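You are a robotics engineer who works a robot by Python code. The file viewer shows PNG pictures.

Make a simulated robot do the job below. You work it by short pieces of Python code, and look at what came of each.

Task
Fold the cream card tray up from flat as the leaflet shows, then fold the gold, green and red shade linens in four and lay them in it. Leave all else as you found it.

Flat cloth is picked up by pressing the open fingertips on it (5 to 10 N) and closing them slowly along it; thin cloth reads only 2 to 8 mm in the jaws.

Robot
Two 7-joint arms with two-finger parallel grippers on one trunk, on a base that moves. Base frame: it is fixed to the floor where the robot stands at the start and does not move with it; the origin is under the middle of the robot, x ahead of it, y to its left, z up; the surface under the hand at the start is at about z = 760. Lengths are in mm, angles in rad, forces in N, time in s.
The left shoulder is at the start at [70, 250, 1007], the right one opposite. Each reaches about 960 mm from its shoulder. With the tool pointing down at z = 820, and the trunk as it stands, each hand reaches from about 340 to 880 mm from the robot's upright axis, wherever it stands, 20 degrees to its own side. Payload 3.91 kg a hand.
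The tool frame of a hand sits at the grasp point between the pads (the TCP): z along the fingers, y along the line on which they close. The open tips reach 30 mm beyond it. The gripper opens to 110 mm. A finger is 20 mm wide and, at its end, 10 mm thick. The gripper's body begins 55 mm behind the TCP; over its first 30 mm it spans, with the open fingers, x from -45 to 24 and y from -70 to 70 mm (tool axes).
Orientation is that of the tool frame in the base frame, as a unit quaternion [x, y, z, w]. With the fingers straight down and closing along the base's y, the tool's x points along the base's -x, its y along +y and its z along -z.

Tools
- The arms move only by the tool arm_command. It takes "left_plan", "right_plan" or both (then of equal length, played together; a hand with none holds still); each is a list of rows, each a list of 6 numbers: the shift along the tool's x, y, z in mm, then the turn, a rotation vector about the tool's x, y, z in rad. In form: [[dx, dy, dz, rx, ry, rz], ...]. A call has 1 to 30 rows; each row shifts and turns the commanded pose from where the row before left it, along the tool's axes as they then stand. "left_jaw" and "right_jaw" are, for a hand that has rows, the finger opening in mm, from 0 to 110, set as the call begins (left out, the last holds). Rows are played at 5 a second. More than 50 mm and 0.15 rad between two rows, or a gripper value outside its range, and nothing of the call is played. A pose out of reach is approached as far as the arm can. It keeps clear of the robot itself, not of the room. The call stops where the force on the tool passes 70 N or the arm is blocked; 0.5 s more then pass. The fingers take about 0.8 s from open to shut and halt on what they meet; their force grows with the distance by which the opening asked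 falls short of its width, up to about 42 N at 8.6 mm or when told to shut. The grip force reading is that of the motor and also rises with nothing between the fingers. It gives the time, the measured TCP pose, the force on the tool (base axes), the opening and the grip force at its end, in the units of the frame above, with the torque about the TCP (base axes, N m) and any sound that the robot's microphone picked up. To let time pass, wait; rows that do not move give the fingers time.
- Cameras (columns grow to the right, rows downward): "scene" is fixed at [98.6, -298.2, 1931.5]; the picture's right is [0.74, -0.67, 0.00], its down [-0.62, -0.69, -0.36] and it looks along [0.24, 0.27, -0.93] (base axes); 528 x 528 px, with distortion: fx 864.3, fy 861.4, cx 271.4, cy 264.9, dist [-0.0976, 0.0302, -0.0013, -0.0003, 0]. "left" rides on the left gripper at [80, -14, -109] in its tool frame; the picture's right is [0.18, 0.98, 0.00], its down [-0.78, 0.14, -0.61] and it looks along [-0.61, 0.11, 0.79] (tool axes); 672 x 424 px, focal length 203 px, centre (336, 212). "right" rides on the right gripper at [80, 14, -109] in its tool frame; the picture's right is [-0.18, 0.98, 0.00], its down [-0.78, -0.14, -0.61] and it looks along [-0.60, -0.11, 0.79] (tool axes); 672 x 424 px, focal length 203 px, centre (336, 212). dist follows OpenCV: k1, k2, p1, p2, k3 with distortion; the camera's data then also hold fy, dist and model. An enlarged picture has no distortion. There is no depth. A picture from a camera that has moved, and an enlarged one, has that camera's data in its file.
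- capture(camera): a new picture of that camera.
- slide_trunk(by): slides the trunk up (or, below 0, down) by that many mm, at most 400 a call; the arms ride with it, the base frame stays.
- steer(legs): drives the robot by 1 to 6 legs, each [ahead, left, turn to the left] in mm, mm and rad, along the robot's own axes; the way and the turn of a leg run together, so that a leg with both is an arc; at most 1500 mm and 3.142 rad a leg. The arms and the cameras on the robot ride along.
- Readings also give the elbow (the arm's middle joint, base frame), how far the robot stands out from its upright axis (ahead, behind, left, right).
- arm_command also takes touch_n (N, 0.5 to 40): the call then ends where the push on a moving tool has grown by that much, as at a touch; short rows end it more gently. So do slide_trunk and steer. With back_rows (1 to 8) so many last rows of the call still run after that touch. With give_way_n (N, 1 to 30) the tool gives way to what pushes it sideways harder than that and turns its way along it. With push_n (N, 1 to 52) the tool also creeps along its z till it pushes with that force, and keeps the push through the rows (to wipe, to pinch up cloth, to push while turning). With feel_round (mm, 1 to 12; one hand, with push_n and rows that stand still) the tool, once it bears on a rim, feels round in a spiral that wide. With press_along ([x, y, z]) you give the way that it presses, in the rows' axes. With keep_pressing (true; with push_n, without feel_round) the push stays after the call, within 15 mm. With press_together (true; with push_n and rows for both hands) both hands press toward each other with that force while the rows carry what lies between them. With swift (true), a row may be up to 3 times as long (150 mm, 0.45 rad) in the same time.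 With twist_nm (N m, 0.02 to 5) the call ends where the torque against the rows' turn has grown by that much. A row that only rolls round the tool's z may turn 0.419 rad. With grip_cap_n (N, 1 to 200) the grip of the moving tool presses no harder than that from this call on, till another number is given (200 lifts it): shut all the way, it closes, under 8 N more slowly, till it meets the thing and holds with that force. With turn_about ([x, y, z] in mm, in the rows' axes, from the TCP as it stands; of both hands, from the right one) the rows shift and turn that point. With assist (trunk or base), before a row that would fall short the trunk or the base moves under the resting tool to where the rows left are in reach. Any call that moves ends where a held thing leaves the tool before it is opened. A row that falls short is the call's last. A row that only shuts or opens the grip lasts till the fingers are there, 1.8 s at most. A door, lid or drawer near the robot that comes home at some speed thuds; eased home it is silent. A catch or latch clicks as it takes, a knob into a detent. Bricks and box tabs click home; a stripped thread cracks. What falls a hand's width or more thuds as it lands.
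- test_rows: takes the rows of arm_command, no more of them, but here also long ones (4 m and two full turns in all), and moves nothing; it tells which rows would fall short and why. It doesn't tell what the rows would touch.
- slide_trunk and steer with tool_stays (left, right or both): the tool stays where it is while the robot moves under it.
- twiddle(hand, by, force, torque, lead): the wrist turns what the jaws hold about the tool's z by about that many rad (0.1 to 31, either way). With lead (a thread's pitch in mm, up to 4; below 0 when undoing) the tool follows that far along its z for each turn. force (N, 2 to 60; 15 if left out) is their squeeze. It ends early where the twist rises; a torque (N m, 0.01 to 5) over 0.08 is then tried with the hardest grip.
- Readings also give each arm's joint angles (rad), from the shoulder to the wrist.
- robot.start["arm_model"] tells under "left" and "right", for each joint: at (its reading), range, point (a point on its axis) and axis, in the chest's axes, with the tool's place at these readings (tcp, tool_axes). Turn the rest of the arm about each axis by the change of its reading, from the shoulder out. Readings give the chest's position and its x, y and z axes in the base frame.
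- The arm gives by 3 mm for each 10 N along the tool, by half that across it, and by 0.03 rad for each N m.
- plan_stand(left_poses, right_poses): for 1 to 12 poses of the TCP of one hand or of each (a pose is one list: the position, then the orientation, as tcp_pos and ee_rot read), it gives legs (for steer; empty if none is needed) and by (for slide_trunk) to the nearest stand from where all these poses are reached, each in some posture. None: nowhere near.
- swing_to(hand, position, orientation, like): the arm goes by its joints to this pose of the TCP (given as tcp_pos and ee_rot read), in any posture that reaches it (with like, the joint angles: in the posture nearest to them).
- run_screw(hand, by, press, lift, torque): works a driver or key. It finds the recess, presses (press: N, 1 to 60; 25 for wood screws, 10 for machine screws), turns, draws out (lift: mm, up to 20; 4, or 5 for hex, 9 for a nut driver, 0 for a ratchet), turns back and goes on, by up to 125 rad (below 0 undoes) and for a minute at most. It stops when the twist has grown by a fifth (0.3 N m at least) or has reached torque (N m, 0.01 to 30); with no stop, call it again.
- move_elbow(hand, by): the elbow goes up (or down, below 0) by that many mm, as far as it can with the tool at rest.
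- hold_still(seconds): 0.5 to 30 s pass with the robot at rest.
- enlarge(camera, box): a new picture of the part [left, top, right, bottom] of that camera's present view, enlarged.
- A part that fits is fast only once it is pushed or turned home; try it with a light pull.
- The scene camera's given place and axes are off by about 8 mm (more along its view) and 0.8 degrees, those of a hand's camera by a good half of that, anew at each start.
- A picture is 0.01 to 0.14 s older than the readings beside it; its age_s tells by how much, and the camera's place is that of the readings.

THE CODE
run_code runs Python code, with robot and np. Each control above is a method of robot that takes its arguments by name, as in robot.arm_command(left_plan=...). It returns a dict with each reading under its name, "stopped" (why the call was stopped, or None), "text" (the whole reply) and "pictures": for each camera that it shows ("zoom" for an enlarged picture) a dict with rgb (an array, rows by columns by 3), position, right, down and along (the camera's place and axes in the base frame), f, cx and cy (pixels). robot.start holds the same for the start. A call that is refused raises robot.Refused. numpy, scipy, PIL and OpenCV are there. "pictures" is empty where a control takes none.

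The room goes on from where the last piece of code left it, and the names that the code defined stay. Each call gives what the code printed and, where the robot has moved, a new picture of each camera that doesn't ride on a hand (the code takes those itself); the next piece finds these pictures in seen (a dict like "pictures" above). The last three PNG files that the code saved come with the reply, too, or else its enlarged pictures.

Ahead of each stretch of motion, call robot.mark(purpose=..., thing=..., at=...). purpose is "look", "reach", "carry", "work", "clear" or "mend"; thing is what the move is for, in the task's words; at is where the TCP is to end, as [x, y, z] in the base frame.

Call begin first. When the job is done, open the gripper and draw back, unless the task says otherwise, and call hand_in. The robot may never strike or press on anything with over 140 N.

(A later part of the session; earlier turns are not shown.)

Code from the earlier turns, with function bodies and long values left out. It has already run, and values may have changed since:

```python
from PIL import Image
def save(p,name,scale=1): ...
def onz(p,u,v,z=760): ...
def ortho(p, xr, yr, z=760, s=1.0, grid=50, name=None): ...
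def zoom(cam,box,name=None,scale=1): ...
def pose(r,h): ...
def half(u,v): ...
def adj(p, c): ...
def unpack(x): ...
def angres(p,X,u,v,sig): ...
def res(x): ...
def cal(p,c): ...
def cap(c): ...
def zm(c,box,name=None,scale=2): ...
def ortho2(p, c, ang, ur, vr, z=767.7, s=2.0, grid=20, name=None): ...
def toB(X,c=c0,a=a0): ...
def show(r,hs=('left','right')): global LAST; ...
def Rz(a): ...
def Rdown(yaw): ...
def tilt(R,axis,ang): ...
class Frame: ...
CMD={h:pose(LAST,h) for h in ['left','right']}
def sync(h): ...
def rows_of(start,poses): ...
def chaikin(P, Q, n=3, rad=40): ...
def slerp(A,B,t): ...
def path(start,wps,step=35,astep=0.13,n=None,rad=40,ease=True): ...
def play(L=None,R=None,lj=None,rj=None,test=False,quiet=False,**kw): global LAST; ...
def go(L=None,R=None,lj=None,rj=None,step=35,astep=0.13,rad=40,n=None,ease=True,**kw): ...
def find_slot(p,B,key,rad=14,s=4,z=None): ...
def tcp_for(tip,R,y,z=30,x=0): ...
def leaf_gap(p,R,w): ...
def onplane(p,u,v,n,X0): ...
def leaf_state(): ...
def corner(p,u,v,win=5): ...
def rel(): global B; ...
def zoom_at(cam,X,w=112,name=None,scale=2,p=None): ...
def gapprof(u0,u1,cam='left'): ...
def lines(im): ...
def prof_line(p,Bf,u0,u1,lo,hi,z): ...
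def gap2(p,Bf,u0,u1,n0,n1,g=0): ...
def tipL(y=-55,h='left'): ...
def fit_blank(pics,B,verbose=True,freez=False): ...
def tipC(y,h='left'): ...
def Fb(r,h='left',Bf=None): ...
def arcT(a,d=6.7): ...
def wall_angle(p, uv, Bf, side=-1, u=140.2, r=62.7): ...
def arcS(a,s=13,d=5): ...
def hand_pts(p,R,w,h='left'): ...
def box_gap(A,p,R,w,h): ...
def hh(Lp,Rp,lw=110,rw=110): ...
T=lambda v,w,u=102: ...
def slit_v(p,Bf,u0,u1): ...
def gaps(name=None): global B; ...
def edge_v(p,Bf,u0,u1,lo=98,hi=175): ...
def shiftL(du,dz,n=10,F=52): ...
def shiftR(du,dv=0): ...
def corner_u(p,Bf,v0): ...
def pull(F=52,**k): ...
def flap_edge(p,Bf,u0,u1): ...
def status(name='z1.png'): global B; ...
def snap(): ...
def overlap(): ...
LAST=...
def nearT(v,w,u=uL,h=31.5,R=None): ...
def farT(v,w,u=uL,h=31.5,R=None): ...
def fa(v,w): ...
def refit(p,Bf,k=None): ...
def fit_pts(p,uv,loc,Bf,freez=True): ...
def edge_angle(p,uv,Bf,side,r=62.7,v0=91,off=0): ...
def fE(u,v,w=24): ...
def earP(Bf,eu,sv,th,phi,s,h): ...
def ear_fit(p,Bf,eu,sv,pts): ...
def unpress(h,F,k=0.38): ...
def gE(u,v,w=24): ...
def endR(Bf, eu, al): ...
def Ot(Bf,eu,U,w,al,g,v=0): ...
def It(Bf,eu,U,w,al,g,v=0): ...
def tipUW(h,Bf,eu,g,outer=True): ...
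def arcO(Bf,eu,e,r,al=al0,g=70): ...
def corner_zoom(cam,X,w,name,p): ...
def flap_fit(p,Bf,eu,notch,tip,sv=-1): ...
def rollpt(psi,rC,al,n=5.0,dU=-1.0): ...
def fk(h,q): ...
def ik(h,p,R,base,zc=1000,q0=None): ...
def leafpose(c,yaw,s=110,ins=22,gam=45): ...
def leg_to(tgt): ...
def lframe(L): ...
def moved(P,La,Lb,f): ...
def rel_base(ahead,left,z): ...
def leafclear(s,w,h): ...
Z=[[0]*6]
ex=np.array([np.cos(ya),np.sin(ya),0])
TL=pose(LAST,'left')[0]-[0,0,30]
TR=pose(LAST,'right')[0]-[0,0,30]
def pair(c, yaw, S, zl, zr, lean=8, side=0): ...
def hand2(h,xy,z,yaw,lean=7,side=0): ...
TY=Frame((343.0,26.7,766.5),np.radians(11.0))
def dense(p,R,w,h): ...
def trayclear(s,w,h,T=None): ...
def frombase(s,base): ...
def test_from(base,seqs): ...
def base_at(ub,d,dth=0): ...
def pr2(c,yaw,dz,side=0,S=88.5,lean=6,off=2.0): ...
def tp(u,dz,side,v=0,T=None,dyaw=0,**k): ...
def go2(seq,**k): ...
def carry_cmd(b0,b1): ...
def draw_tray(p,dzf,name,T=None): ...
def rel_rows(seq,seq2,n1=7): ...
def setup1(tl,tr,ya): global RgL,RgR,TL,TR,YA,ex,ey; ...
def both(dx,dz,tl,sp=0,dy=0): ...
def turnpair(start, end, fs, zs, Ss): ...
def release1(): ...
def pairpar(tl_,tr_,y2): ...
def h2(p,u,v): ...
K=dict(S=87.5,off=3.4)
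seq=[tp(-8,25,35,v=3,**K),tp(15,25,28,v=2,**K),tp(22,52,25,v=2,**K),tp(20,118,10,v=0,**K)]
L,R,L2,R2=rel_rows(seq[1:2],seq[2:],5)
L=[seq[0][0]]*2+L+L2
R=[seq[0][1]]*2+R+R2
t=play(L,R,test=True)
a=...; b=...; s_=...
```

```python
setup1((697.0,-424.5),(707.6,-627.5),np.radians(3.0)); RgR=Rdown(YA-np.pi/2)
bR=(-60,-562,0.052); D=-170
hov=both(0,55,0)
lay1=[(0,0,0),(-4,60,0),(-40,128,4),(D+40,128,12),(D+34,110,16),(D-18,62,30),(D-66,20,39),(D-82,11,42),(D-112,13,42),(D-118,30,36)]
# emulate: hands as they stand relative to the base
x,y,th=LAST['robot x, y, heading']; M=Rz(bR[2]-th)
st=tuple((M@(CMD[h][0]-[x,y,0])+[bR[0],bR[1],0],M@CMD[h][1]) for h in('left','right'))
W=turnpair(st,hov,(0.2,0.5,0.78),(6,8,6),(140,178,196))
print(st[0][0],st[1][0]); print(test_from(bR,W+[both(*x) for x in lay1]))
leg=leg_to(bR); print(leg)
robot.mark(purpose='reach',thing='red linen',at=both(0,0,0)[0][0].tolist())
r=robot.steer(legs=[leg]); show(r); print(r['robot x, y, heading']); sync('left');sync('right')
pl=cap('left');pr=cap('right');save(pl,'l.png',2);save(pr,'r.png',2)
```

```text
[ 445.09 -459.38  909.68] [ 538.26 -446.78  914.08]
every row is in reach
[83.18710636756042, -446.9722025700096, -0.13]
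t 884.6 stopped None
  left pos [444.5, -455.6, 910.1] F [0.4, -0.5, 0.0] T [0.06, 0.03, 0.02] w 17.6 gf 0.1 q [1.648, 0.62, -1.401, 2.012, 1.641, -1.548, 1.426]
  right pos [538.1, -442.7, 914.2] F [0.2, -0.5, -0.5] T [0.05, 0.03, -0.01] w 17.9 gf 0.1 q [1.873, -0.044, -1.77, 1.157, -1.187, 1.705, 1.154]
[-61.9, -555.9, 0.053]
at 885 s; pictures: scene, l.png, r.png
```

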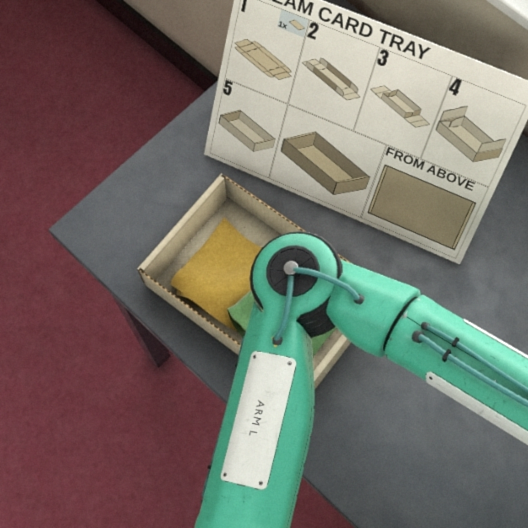

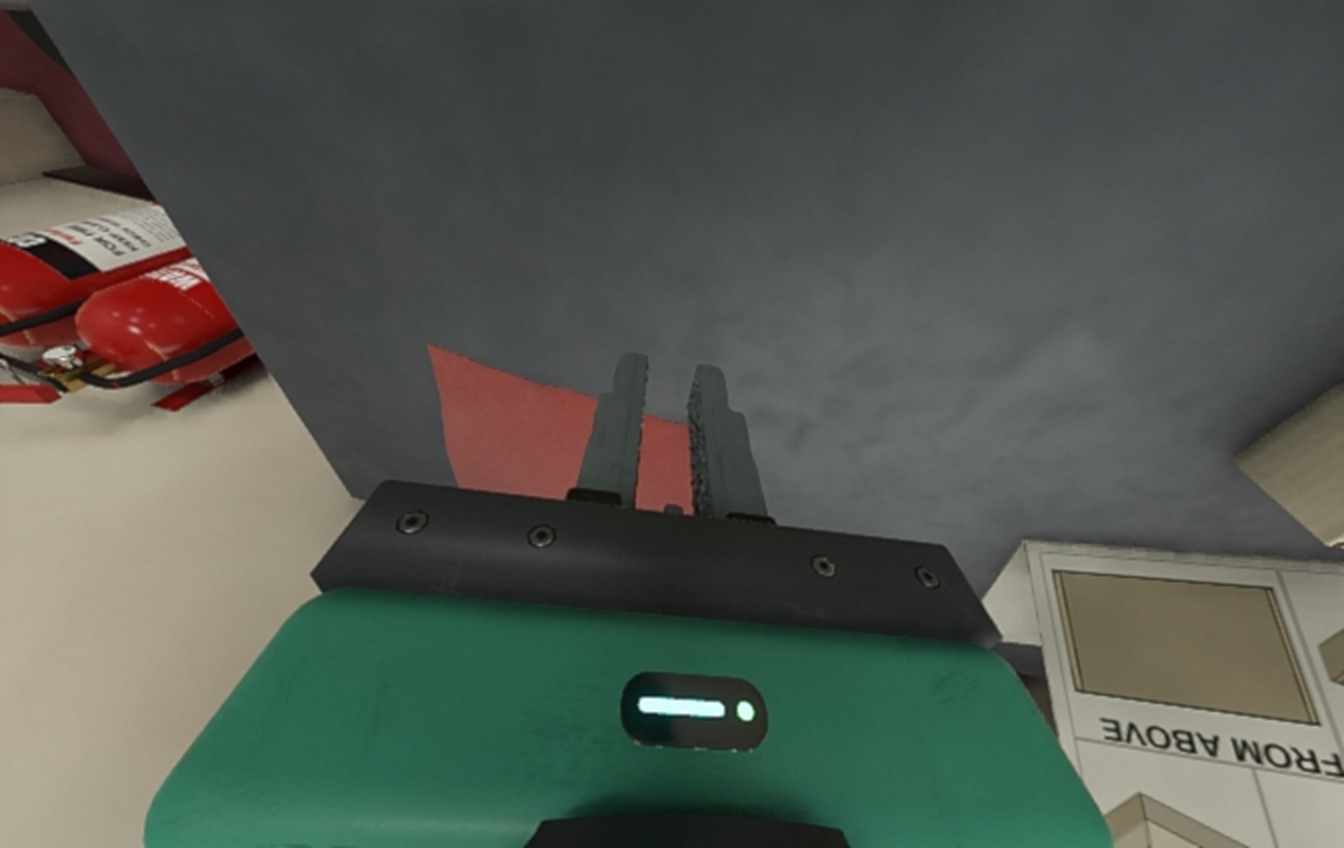

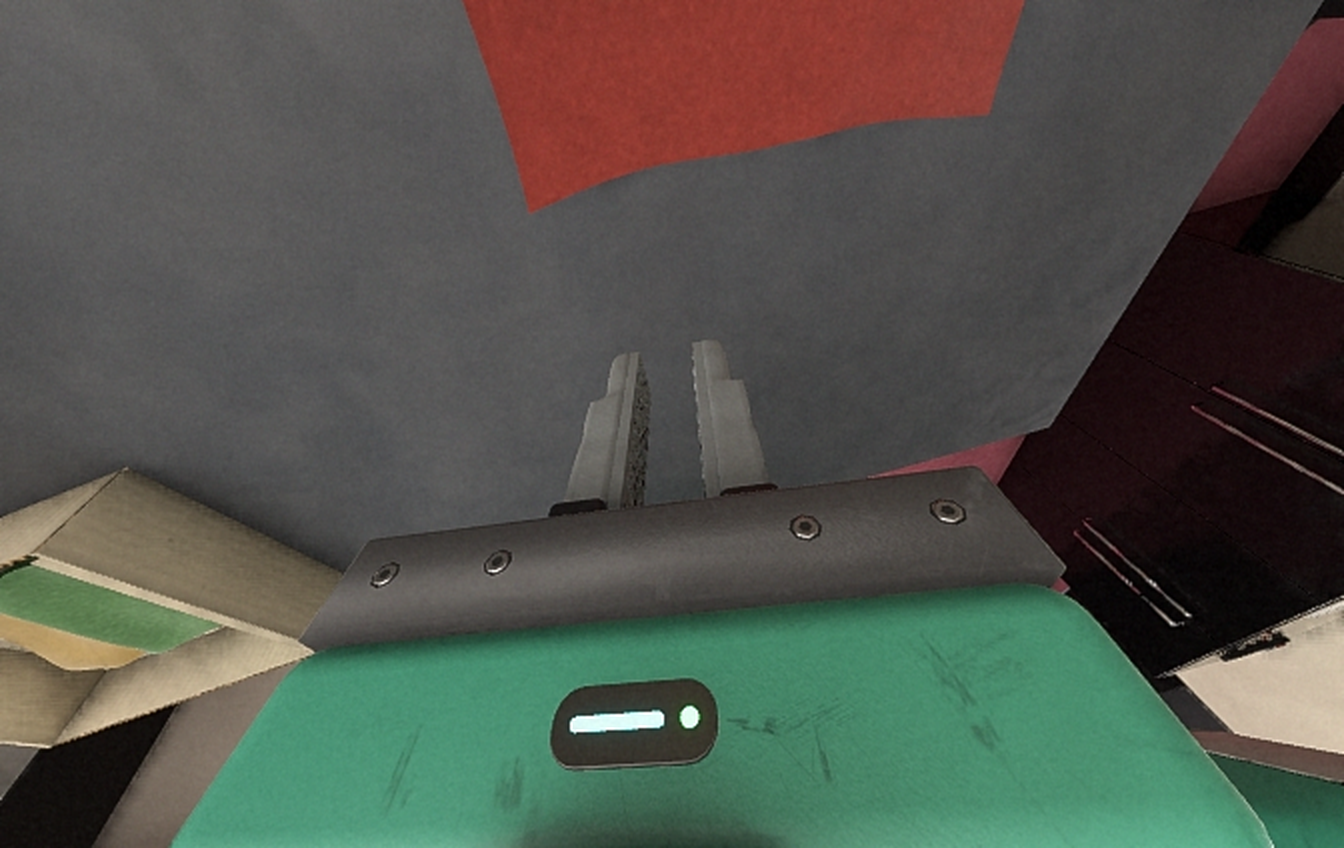

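```python
print(onz(pr,*half(529,212),766.5),onz(pr,*half(989,115),766.5),onz(pl,*half(428,344),762))
st=(CMD['left'],CMD['right'])
W=turnpair(st,hov,(0.2,0.5,0.78),(6,8,6),(140,178,196))
L=path(st[0],[a for a,b in W],35,0.13,16);R=path(st[1],[b for a,b in W],35,0.13,len(L))
cl=[hh(a,b,52,52) for a,b in zip(L,R)]; print(len(L),len(R),cl,max(hand_pts(*b,52,'right')[:,0].max() for b in R),max(hand_pts(*a,52,'left')[:,0].max() for a in L))
bb=LAST['robot x, y, heading']; zc=LAST['chest position'][2]; q=None
for s in [w[0] for w in W]+[both(*x)[0] for x in lay1]:
    q,e=ik('left',*s,bb,zc,q); P=np.array(fk('left',q)[2])@Rz(bb[2]).T+[bb[0],bb[1],zc]; print(e,np.round(P[3]),np.round(P[5]),end=' | ')
t=play(L,R,test=True)
if min(cl)>=14 and 'every row' in t['text']:
    robot.mark(purpose='reach',thing='red linen: both ends of its middle line',at=both(0,0,0)[0][0].tolist())
    r=play(L,R,lj=52,rj=52)
    pl=cap('left');pr=cap('right');save(pl,'l.png',2);save(pr,'r.png',2)
    A=ortho(pl,(520,900),(-720,-340),z=762,s=2);B_=ortho(pr,(520,900),(-720,-340),z=766.5,s=2)
    Image.fromarray(np.hstack([A,B_])).save('o.png')
```

```text
[ 569.64 -396.47  766.5 ] [ 576.64 -656.6   766.5 ] [ 576.99 -662.49  762.  ]
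16 16 [15, 17, 20, 22, 26, 33, 44, 56, 56, 59, 65, 64, 54, 49, 49, 51] 780.8578149985073 771.95548520759
0.0 [ 322.  -78. 1027.] [ 450. -421. 1090.] | 0.0 [ 334.  -95. 1020.] [ 523. -409. 1078.] | 0.0 [ 359. -145. 1016.] [ 618. -408. 1054.] | 0.0 [ 385. -229. 1016.] [ 698. -427. 1037.] | 0.0 [ 385. -230.  988.] [ 698. -427.  982.] | 0.0 [ 384. -226. 1016.] [ 695. -426. 1037.] | 0.0 [ 371. -183. 1052.] [ 643. -427. 1111.] | 0.0 [ 344. -116. 1045.] [ 525. -435. 1100.] | 0.0 [ 339. -106. 1037.] [ 502. -436. 1079.] | 0.0 [ 323.  -79. 1007.] [ 400. -441. 1011.] | 0.0 [320. -75. 975.] [ 324. -445.  953.] | 0.0 [319. -75. 967.] [ 302. -444.  937.] | 0.0 [323. -82. 963.] [ 269. -448.  937.] | 0.0 [322. -79. 975.] [ 283. -447.  967.] | every row is in reach
t 888.3 stopped None
  left pos [698.8, -424.7, 846.1] F [0.2, -0.3, 0.1] T [0.04, 0.03, 0.02] w 51.7 gf 0.0 q [1.573, 0.222, -1.487, 0.927, 1.52, -1.639, -0.871]
  right pos [707.8, -628.2, 850.0] F [-0.1, -0.6, -0.7] T [0.08, -0.01, 0.0] w 51.9 gf 0.1 q [1.684, 0.25, -1.723, 0.956, -1.414, 1.531, -0.88]
  {"left joints allow a turn about the tool's z of": [2.094, -3.84], "right joints allow a turn about the tool's z of": [3.84, -2.094]}
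  err left [ 0.1  -0.29  0.4 ] 0.0062
  err right [ 0.2 -0.7  0. ] 0.0014
at 888 s; pictures: scene, l.png, r.png, o.png
```

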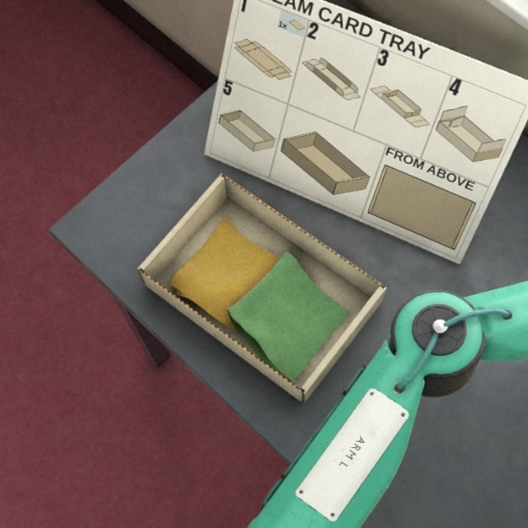

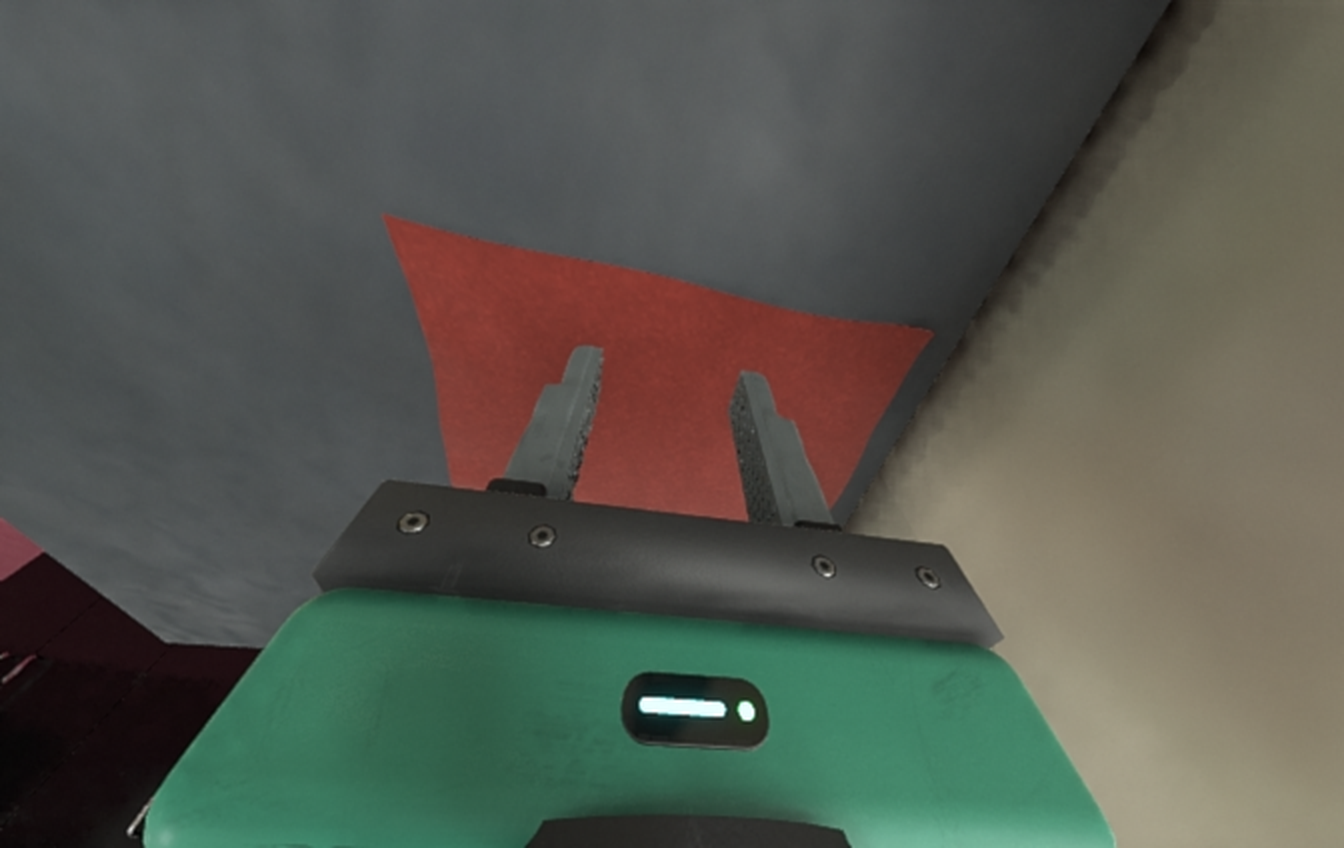

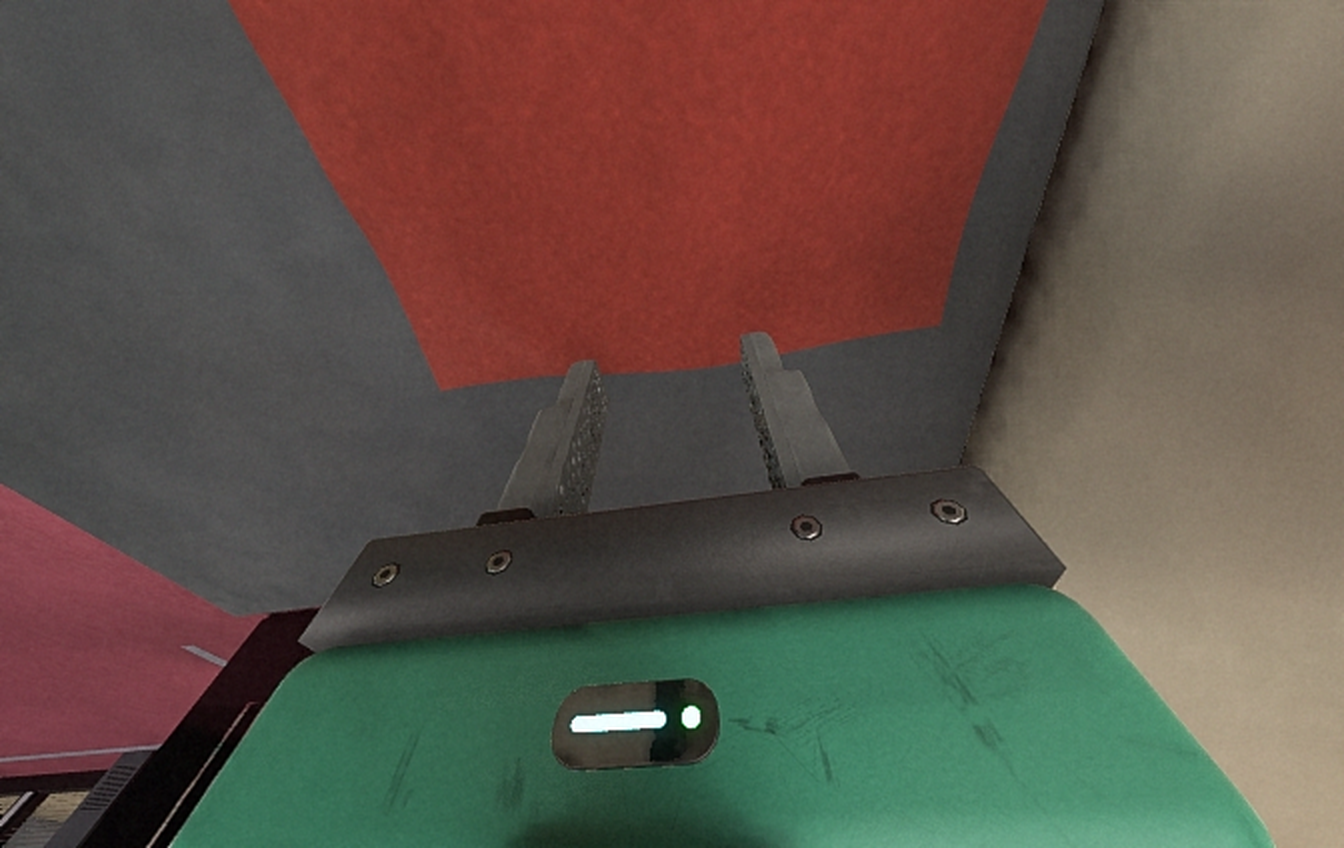

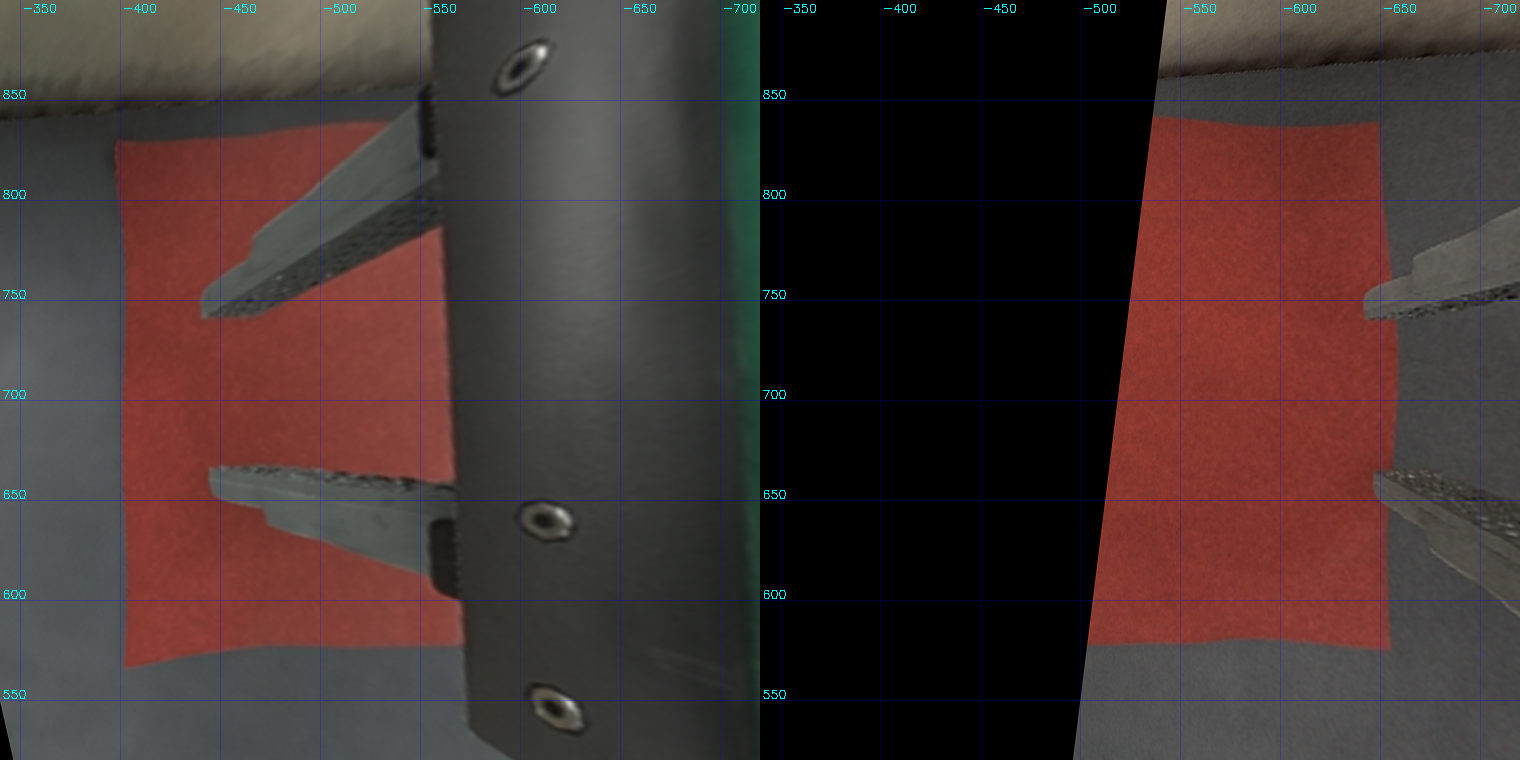

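```python
setup1((699.8,-428.5),(707.3,-631.0),np.radians(1.8)); RgR=Rdown(YA-np.pi/2)
robot.mark(purpose='reach',thing='red linen: press the fingertips on its middle line',at=both(0,0,0)[0][0].tolist())
r=go2([both(0,7,0)],step=20,quiet=True)
r=robot.arm_command(left_plan=Z*4,right_plan=Z*4,push_n=7); show(r)
if min(r['left_ft_force'][2],r['right_ft_force'][2])>4.5:
    robot.mark(purpose='work',thing='red linen: pinch up its middle line',at=both(0,0,0)[0][0].tolist())
    r=robot.arm_command(left_plan=Z*8,right_plan=Z*8,push_n=7,left_jaw=0,right_jaw=0,grip_cap_n=7.5); show(r)
pl=cap('left');pr=cap('right');save(pl,'l.png',2);save(pr,'r.png',2)
```

```text
t 890.7 stopped None
  left pos [701.2, -428.7, 790.0] F [0.5, -1.5, 7.0] T [0.07, 0.15, 0.05] w 51.7 gf 0.0 q [1.494, 0.206, -1.492, 0.899, 1.475, -1.567, -0.901]
  right pos [707.4, -631.6, 796.1] F [1.4, 0.1, 8.2] T [-0.03, 0.11, 0.0] w 51.8 gf 0.0 q [1.613, 0.251, -1.742, 0.953, -1.445, 1.463, -0.86]
  {'left_mean force': [0.3, -0.53, 1.81], 'right_mean force': [0.38, -0.23, 3.19], "left joints allow a turn about the tool's z of": [2.094, -3.84], "right joints allow a turn about the tool's z of": [3.84, -2.094]}
t 895.6 stopped None
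  left pos [701.2, -429.4, 790.0] F [0.1, -0.4, 6.6] T [0.11, 0.03, 0.01] w 2.4 gf 4.9 q [1.492, 0.202, -1.491, 0.897, 1.468, -1.573, -0.902]
  right pos [707.1, -631.2, 796.1] F [0.7, -0.8, 8.4] T [-0.05, -0.02, 0.01] w 2.2 gf 7.5 q [1.613, 0.253, -1.74, 0.956, -1.449, 1.463, -0.86]
  {'left_mean force': [0.03, -0.38, 7.06], 'right_mean force': [0.93, -0.57, 6.89], "left joints allow a turn about the tool's z of": [2.094, -3.84], "right joints allow a turn about the tool's z of": [3.84, -2.094]}
at 896 s; pictures: scene, l.png, r.png
```

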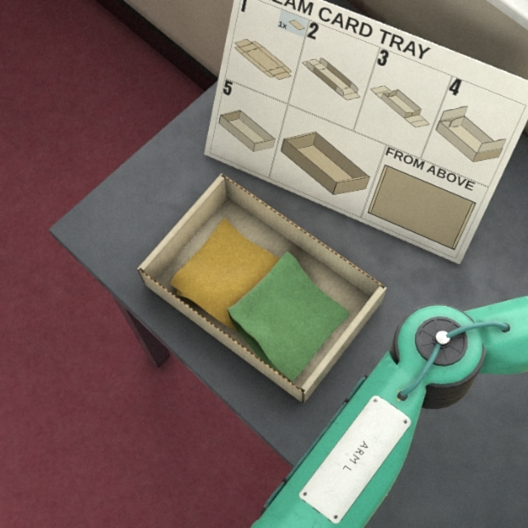

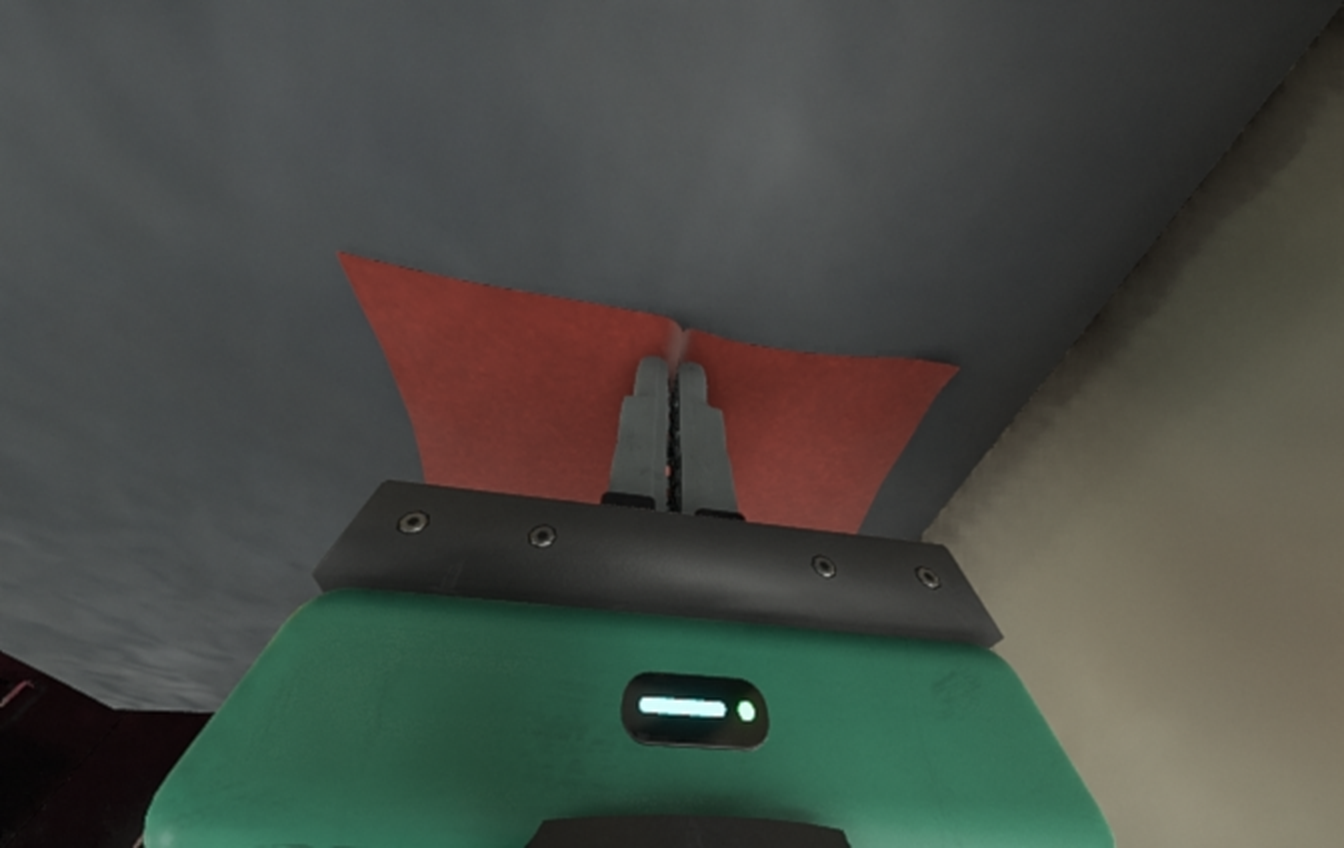

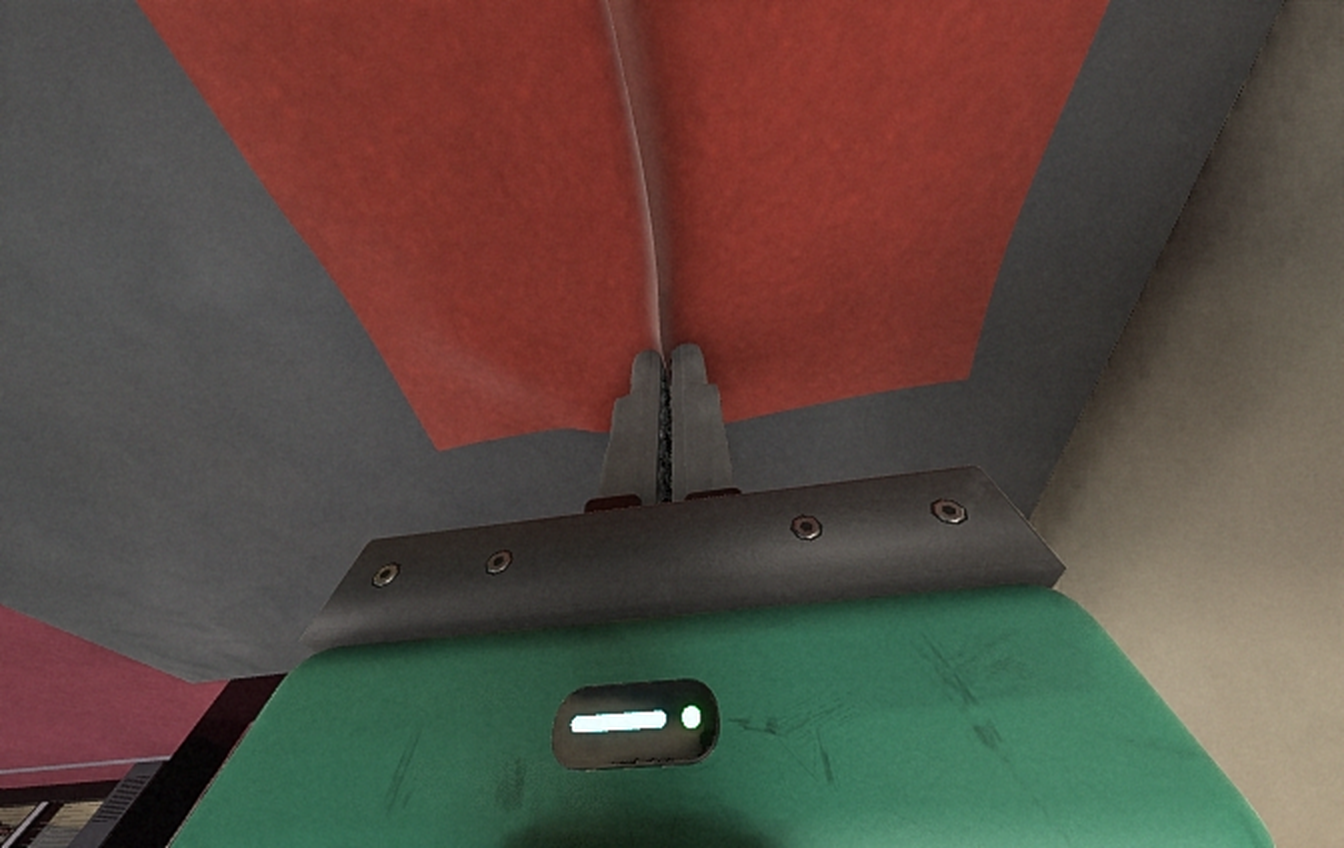

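```python
unpress('left',6.8,0.45); unpress('right',7.5,0.52)
up=[both(0,8,0),both(4,60,0),both(2,130,4),both(D+48,127,12)]
dn=[both(D+34,110,16),both(D-18,62,30),both(D-66,22,43),both(D-84,13,47)]
rl=[both(D-87,15,47),both(D-114,15.5,46),both(D-120,32,38)]
print([int(hand_pts(*s[0],w,'left')[:,2].min()) for s,w in zip(dn+rl,(2,2,2,2,18,18,18))],[int(hand_pts(*s[1],w,'right')[:,2].min()) for s,w in zip(dn+rl,(2,2,2,2,18,18,18))])
t=robot.test_rows(left_plan=rows_of(CMD['left'],[a for a,b in up+dn+rl]),right_plan=rows_of(CMD['right'],[b for a,b in up+dn+rl]))['text']; print(t)
if 'every row' in t:
    robot.mark(purpose='work',thing='red linen: fold it in half',at=dn[-1][0][0].tolist())
    r=go2(up,step=20,astep=0.08,rad=25,lj=0,rj=0,grip_cap_n=16)
    pl=cap('left');pr=cap('right');save(pl,'l.png',2);save(pr,'r.png',2)
```

```text
[868, 818, 776, 767, 763, 763, 782] [873, 822, 780, 771, 767, 768, 786]
every row is in reach
t 898.9 stopped None
  left pos [573.3, -431.8, 916.7] F [0.6, -0.8, 0.0] T [0.07, 0.08, 0.03] w 2.1 gf 16.6 q [1.642, 0.492, -1.429, 1.644, 1.45, -1.649, -0.447]
  right pos [579.1, -635.9, 920.0] F [0.2, -0.2, -0.9] T [0.07, 0.0, 0.02] w 2.0 gf 17.2 q [1.854, 0.529, -1.705, 1.672, -1.522, 1.468, -0.415]
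  {"left joints allow a turn about the tool's z of": [2.443, -3.491], "right joints allow a turn about the tool's z of": [3.316, -2.443]}
  err left [-0.03  0.67 -0.34] 0.0059
  err right [-0.03 -0.87 -1.34] 0.0015
at 899 s; pictures: scene, l.png, r.png
```

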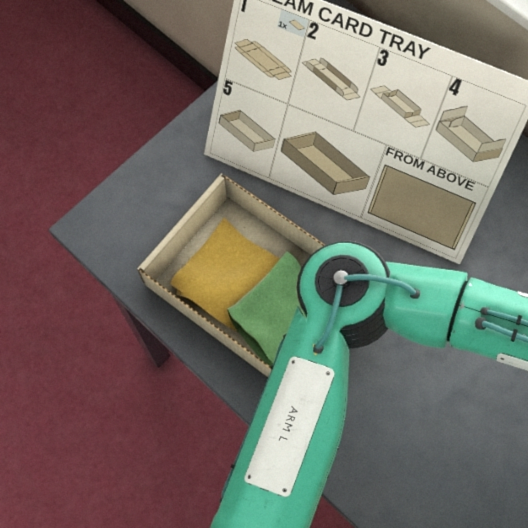

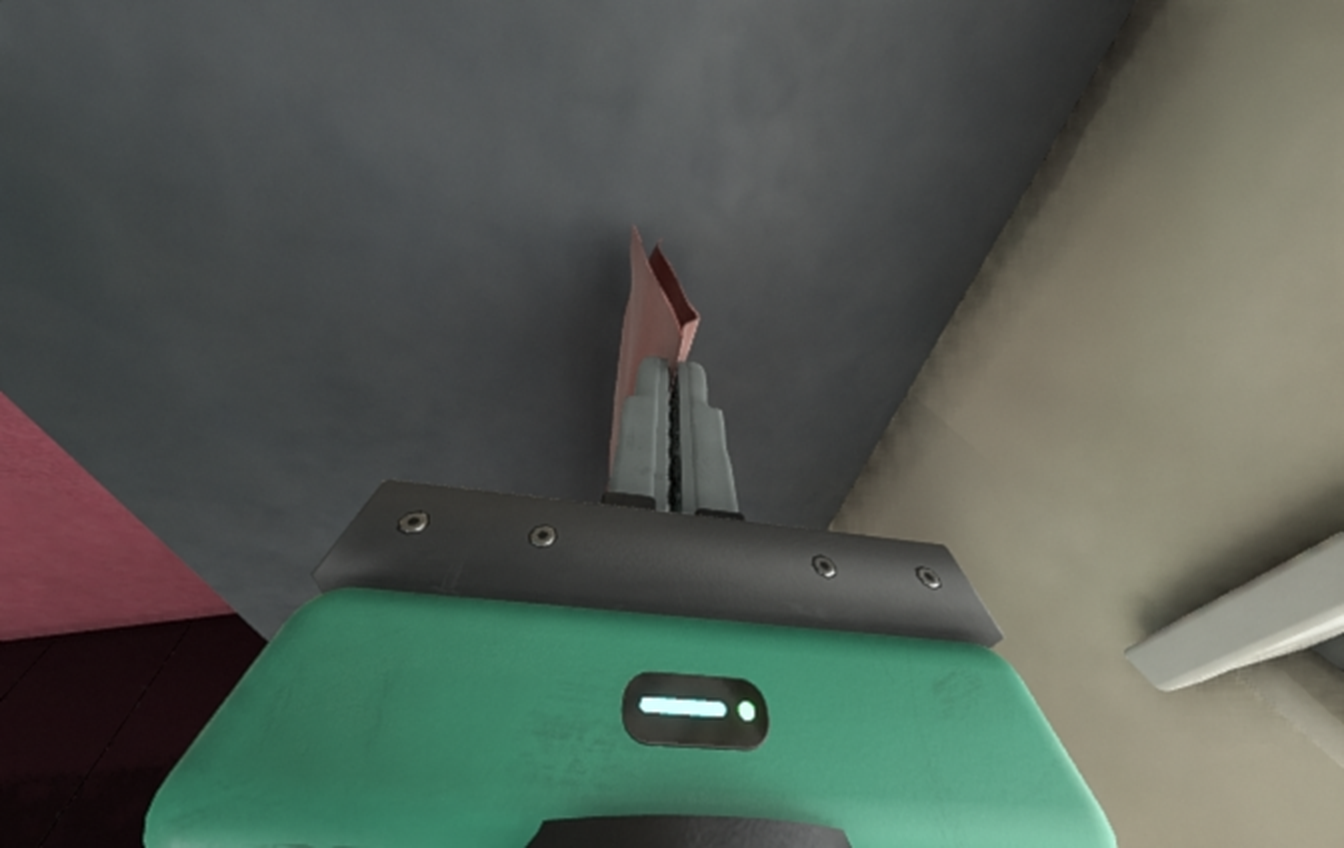

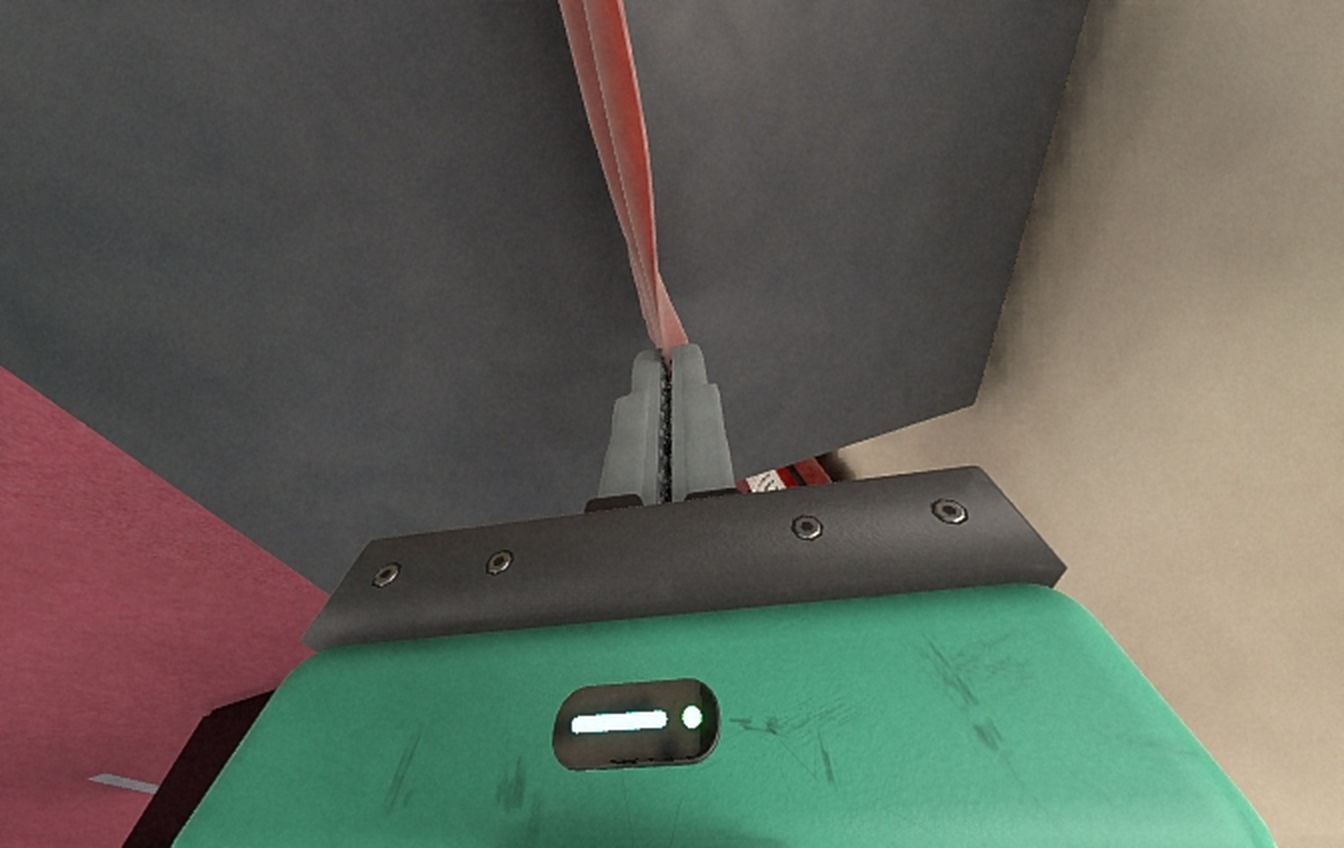

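```python
r=go2(dn,step=16,astep=0.08,rad=20); print(r['left_elbow'])
pl=cap('left');pr=cap('right');save(pl,'l.png',2);save(pr,'r.png',2)
```

```text
t 902.8 stopped None
  left pos [425.3, -437.2, 793.4] F [0.3, -0.5, 0.2] T [0.05, 0.06, 0.07] w 2.2 gf 17.5 q [1.415, 0.613, -1.723, 2.368, 0.504, -1.655, 0.182]
  right pos [430.5, -639.5, 797.2] F [-0.5, -0.9, -1.8] T [0.08, -0.21, 0.1] w 2.0 gf 17.2 q [1.682, 0.56, -1.983, 2.389, -2.55, 1.564, 0.422]
  {"left joints allow a turn about the tool's z of": [4.014, -4.363], "right joints allow a turn about the tool's z of": [3.142, -4.014]}
  err left [-0.39 -0.09 -0.76] 0.0065
  err right [-1.    0.17 -1.26] 0.002
[320.9, -75.0, 958.1]
at 903 s; pictures: scene, l.png, r.png
```

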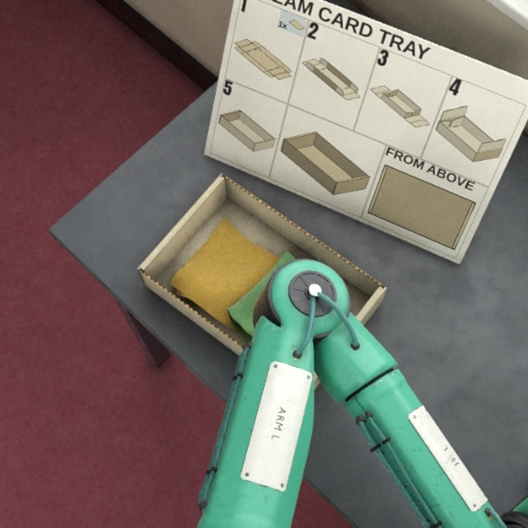

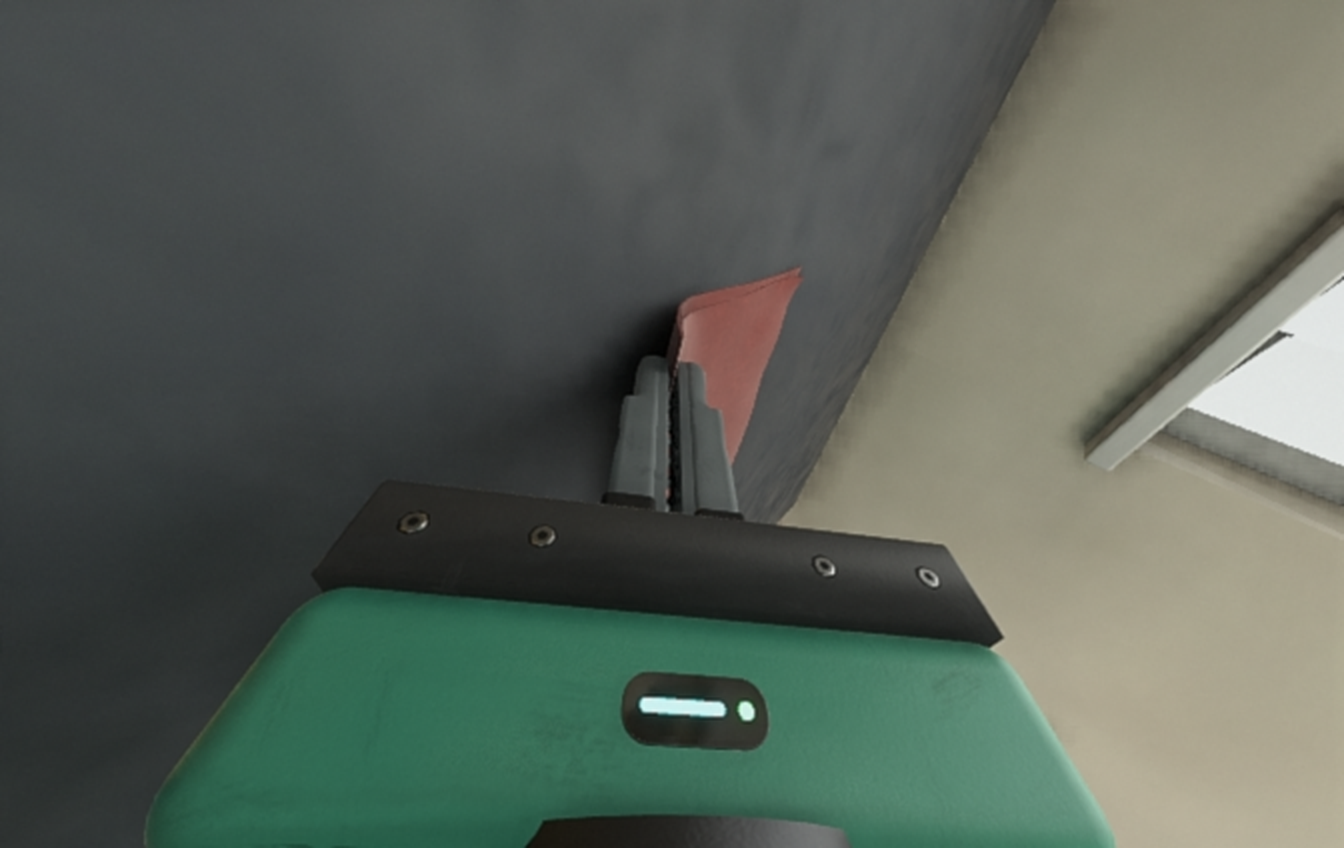

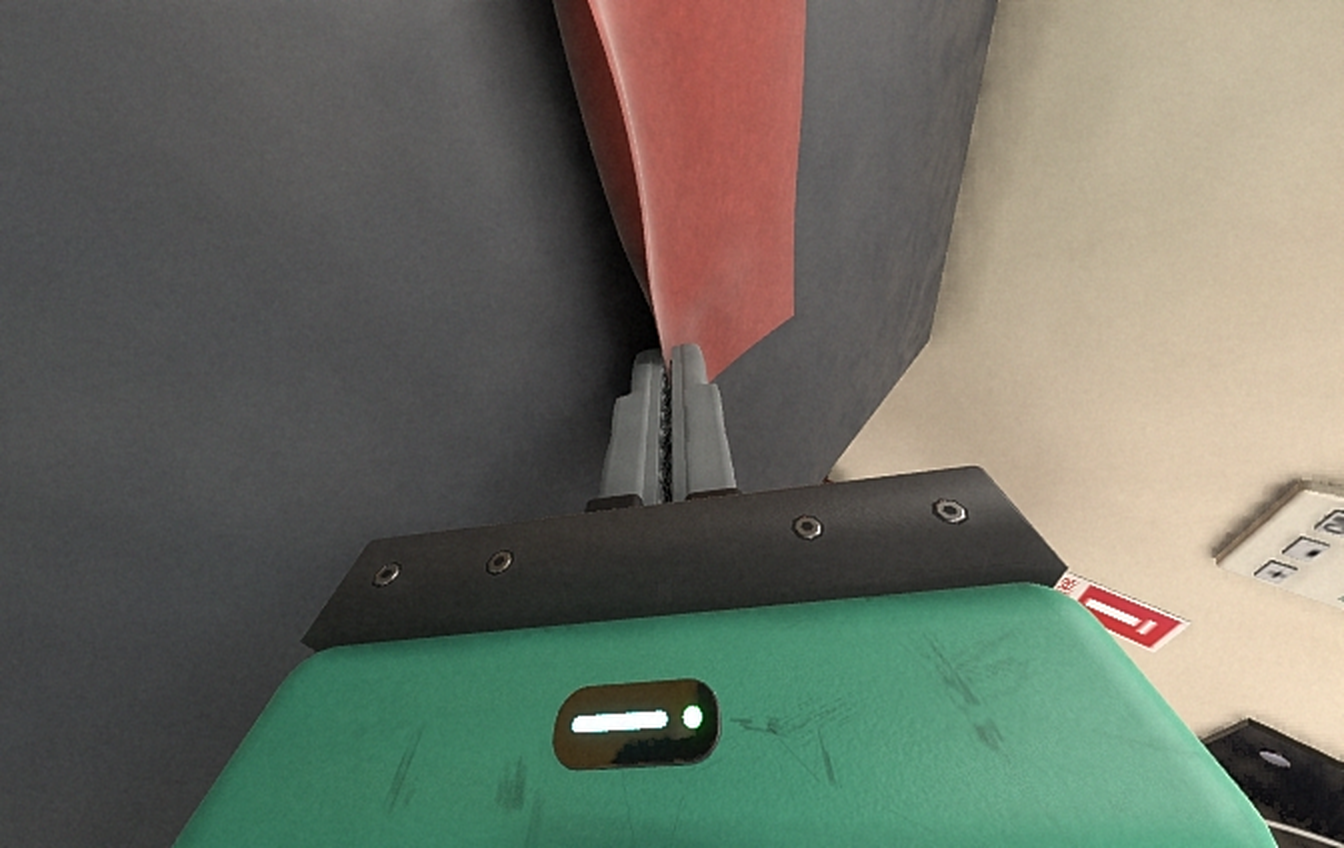

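```python
s0,s1,s2=rl
L=[s0[0]]*2+path(s0[0],[s1[0]],12,0.08,4,0,False)+path(s1[0],[s2[0]],12,0.08,2,0,False)
R=[s0[1]]*2+path(s0[1],[s1[1]],12,0.08,4,0,False)+path(s1[1],[s2[1]],12,0.08,2,0,False)
c2=((TL+TR)/2+(D-26)*ex)[:2]; end=pr2(c2,YA,66,S=90,lean=7,off=3)
W=turnpair(s2,end,(0.22,0.5,0.8),(28,32,16),(200,182,144))
L2=path(s2[0],[a for a,b in W],35,0.13,16);R2=path(s2[1],[b for a,b in W],35,0.13,len(L2))
cl=[hh(a,b,52,52) for a,b in zip(L2,R2)]; print(c2,len(L2),len(R2),cl,[int(hand_pts(*a,52,'left')[:,2].min()) for a in L2])
t=play(L+L2,R+R2,test=True)
if min(cl)>=15 and 'every row' in t['text']:
    robot.mark(purpose='clear',thing='red linen: let go of the first fold',at=L[-1][0].tolist())
    r=play(L,R,lj=18,rj=18,quiet=True); print(r['stopped'],r['left_ft_force'],r['right_ft_force'])
    robot.mark(purpose='reach',thing='red linen: its cross middle line',at=end[0][0].tolist())
    r=play(L2,R2,lj=52,rj=52)
    pl=cap('left');pr=cap('right');save(pl,'l.png',2);save(pr,'r.png',2)
    A=ortho(pl,(390,610),(-700,-380),z=763,s=2.5);B_=ortho(pr,(390,610),(-700,-380),z=767.5,s=2.5)
    Image.fromarray(np.vstack([A,B_])).save('o.png')
```

```text
[ 508.5  -535.88] 16 16 [43, 38, 40, 45, 45, 38, 37, 39, 32, 29, 27, 29, 27, 24, 22, 21] [778, 789, 800, 808, 814, 820, 824, 827, 829, 830, 830, 830, 830, 829, 827, 827]
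every row is in reach
None [0.2, -0.6, 0.2] [-0.4, -0.5, -1.4]
t 908.7 stopped None
  left pos [460.7, -539.7, 857.1] F [0.1, -0.5, 0.1] T [0.06, 0.02, 0.02] w 52.2 gf 0.0 q [1.573, 0.328, -1.484, 1.85, 1.471, -1.649, 1.492]
  right pos [556.5, -531.6, 861.2] F [0.1, -0.2, -0.6] T [0.03, 0.03, 0.0] w 51.9 gf 0.1 q [1.613, 0.253, -1.531, 1.388, -1.426, 1.677, 1.162]
  {"left joints allow a turn about the tool's z of": [2.967, -1.571], "right joints allow a turn about the tool's z of": [1.92, -2.967]}
  err left [ 0.74  0.71 -0.98] 0.0043
  err right [-0.53 -0.25 -1.28] 0.0083
at 909 s; pictures: scene, l.png, r.png, o.png
```

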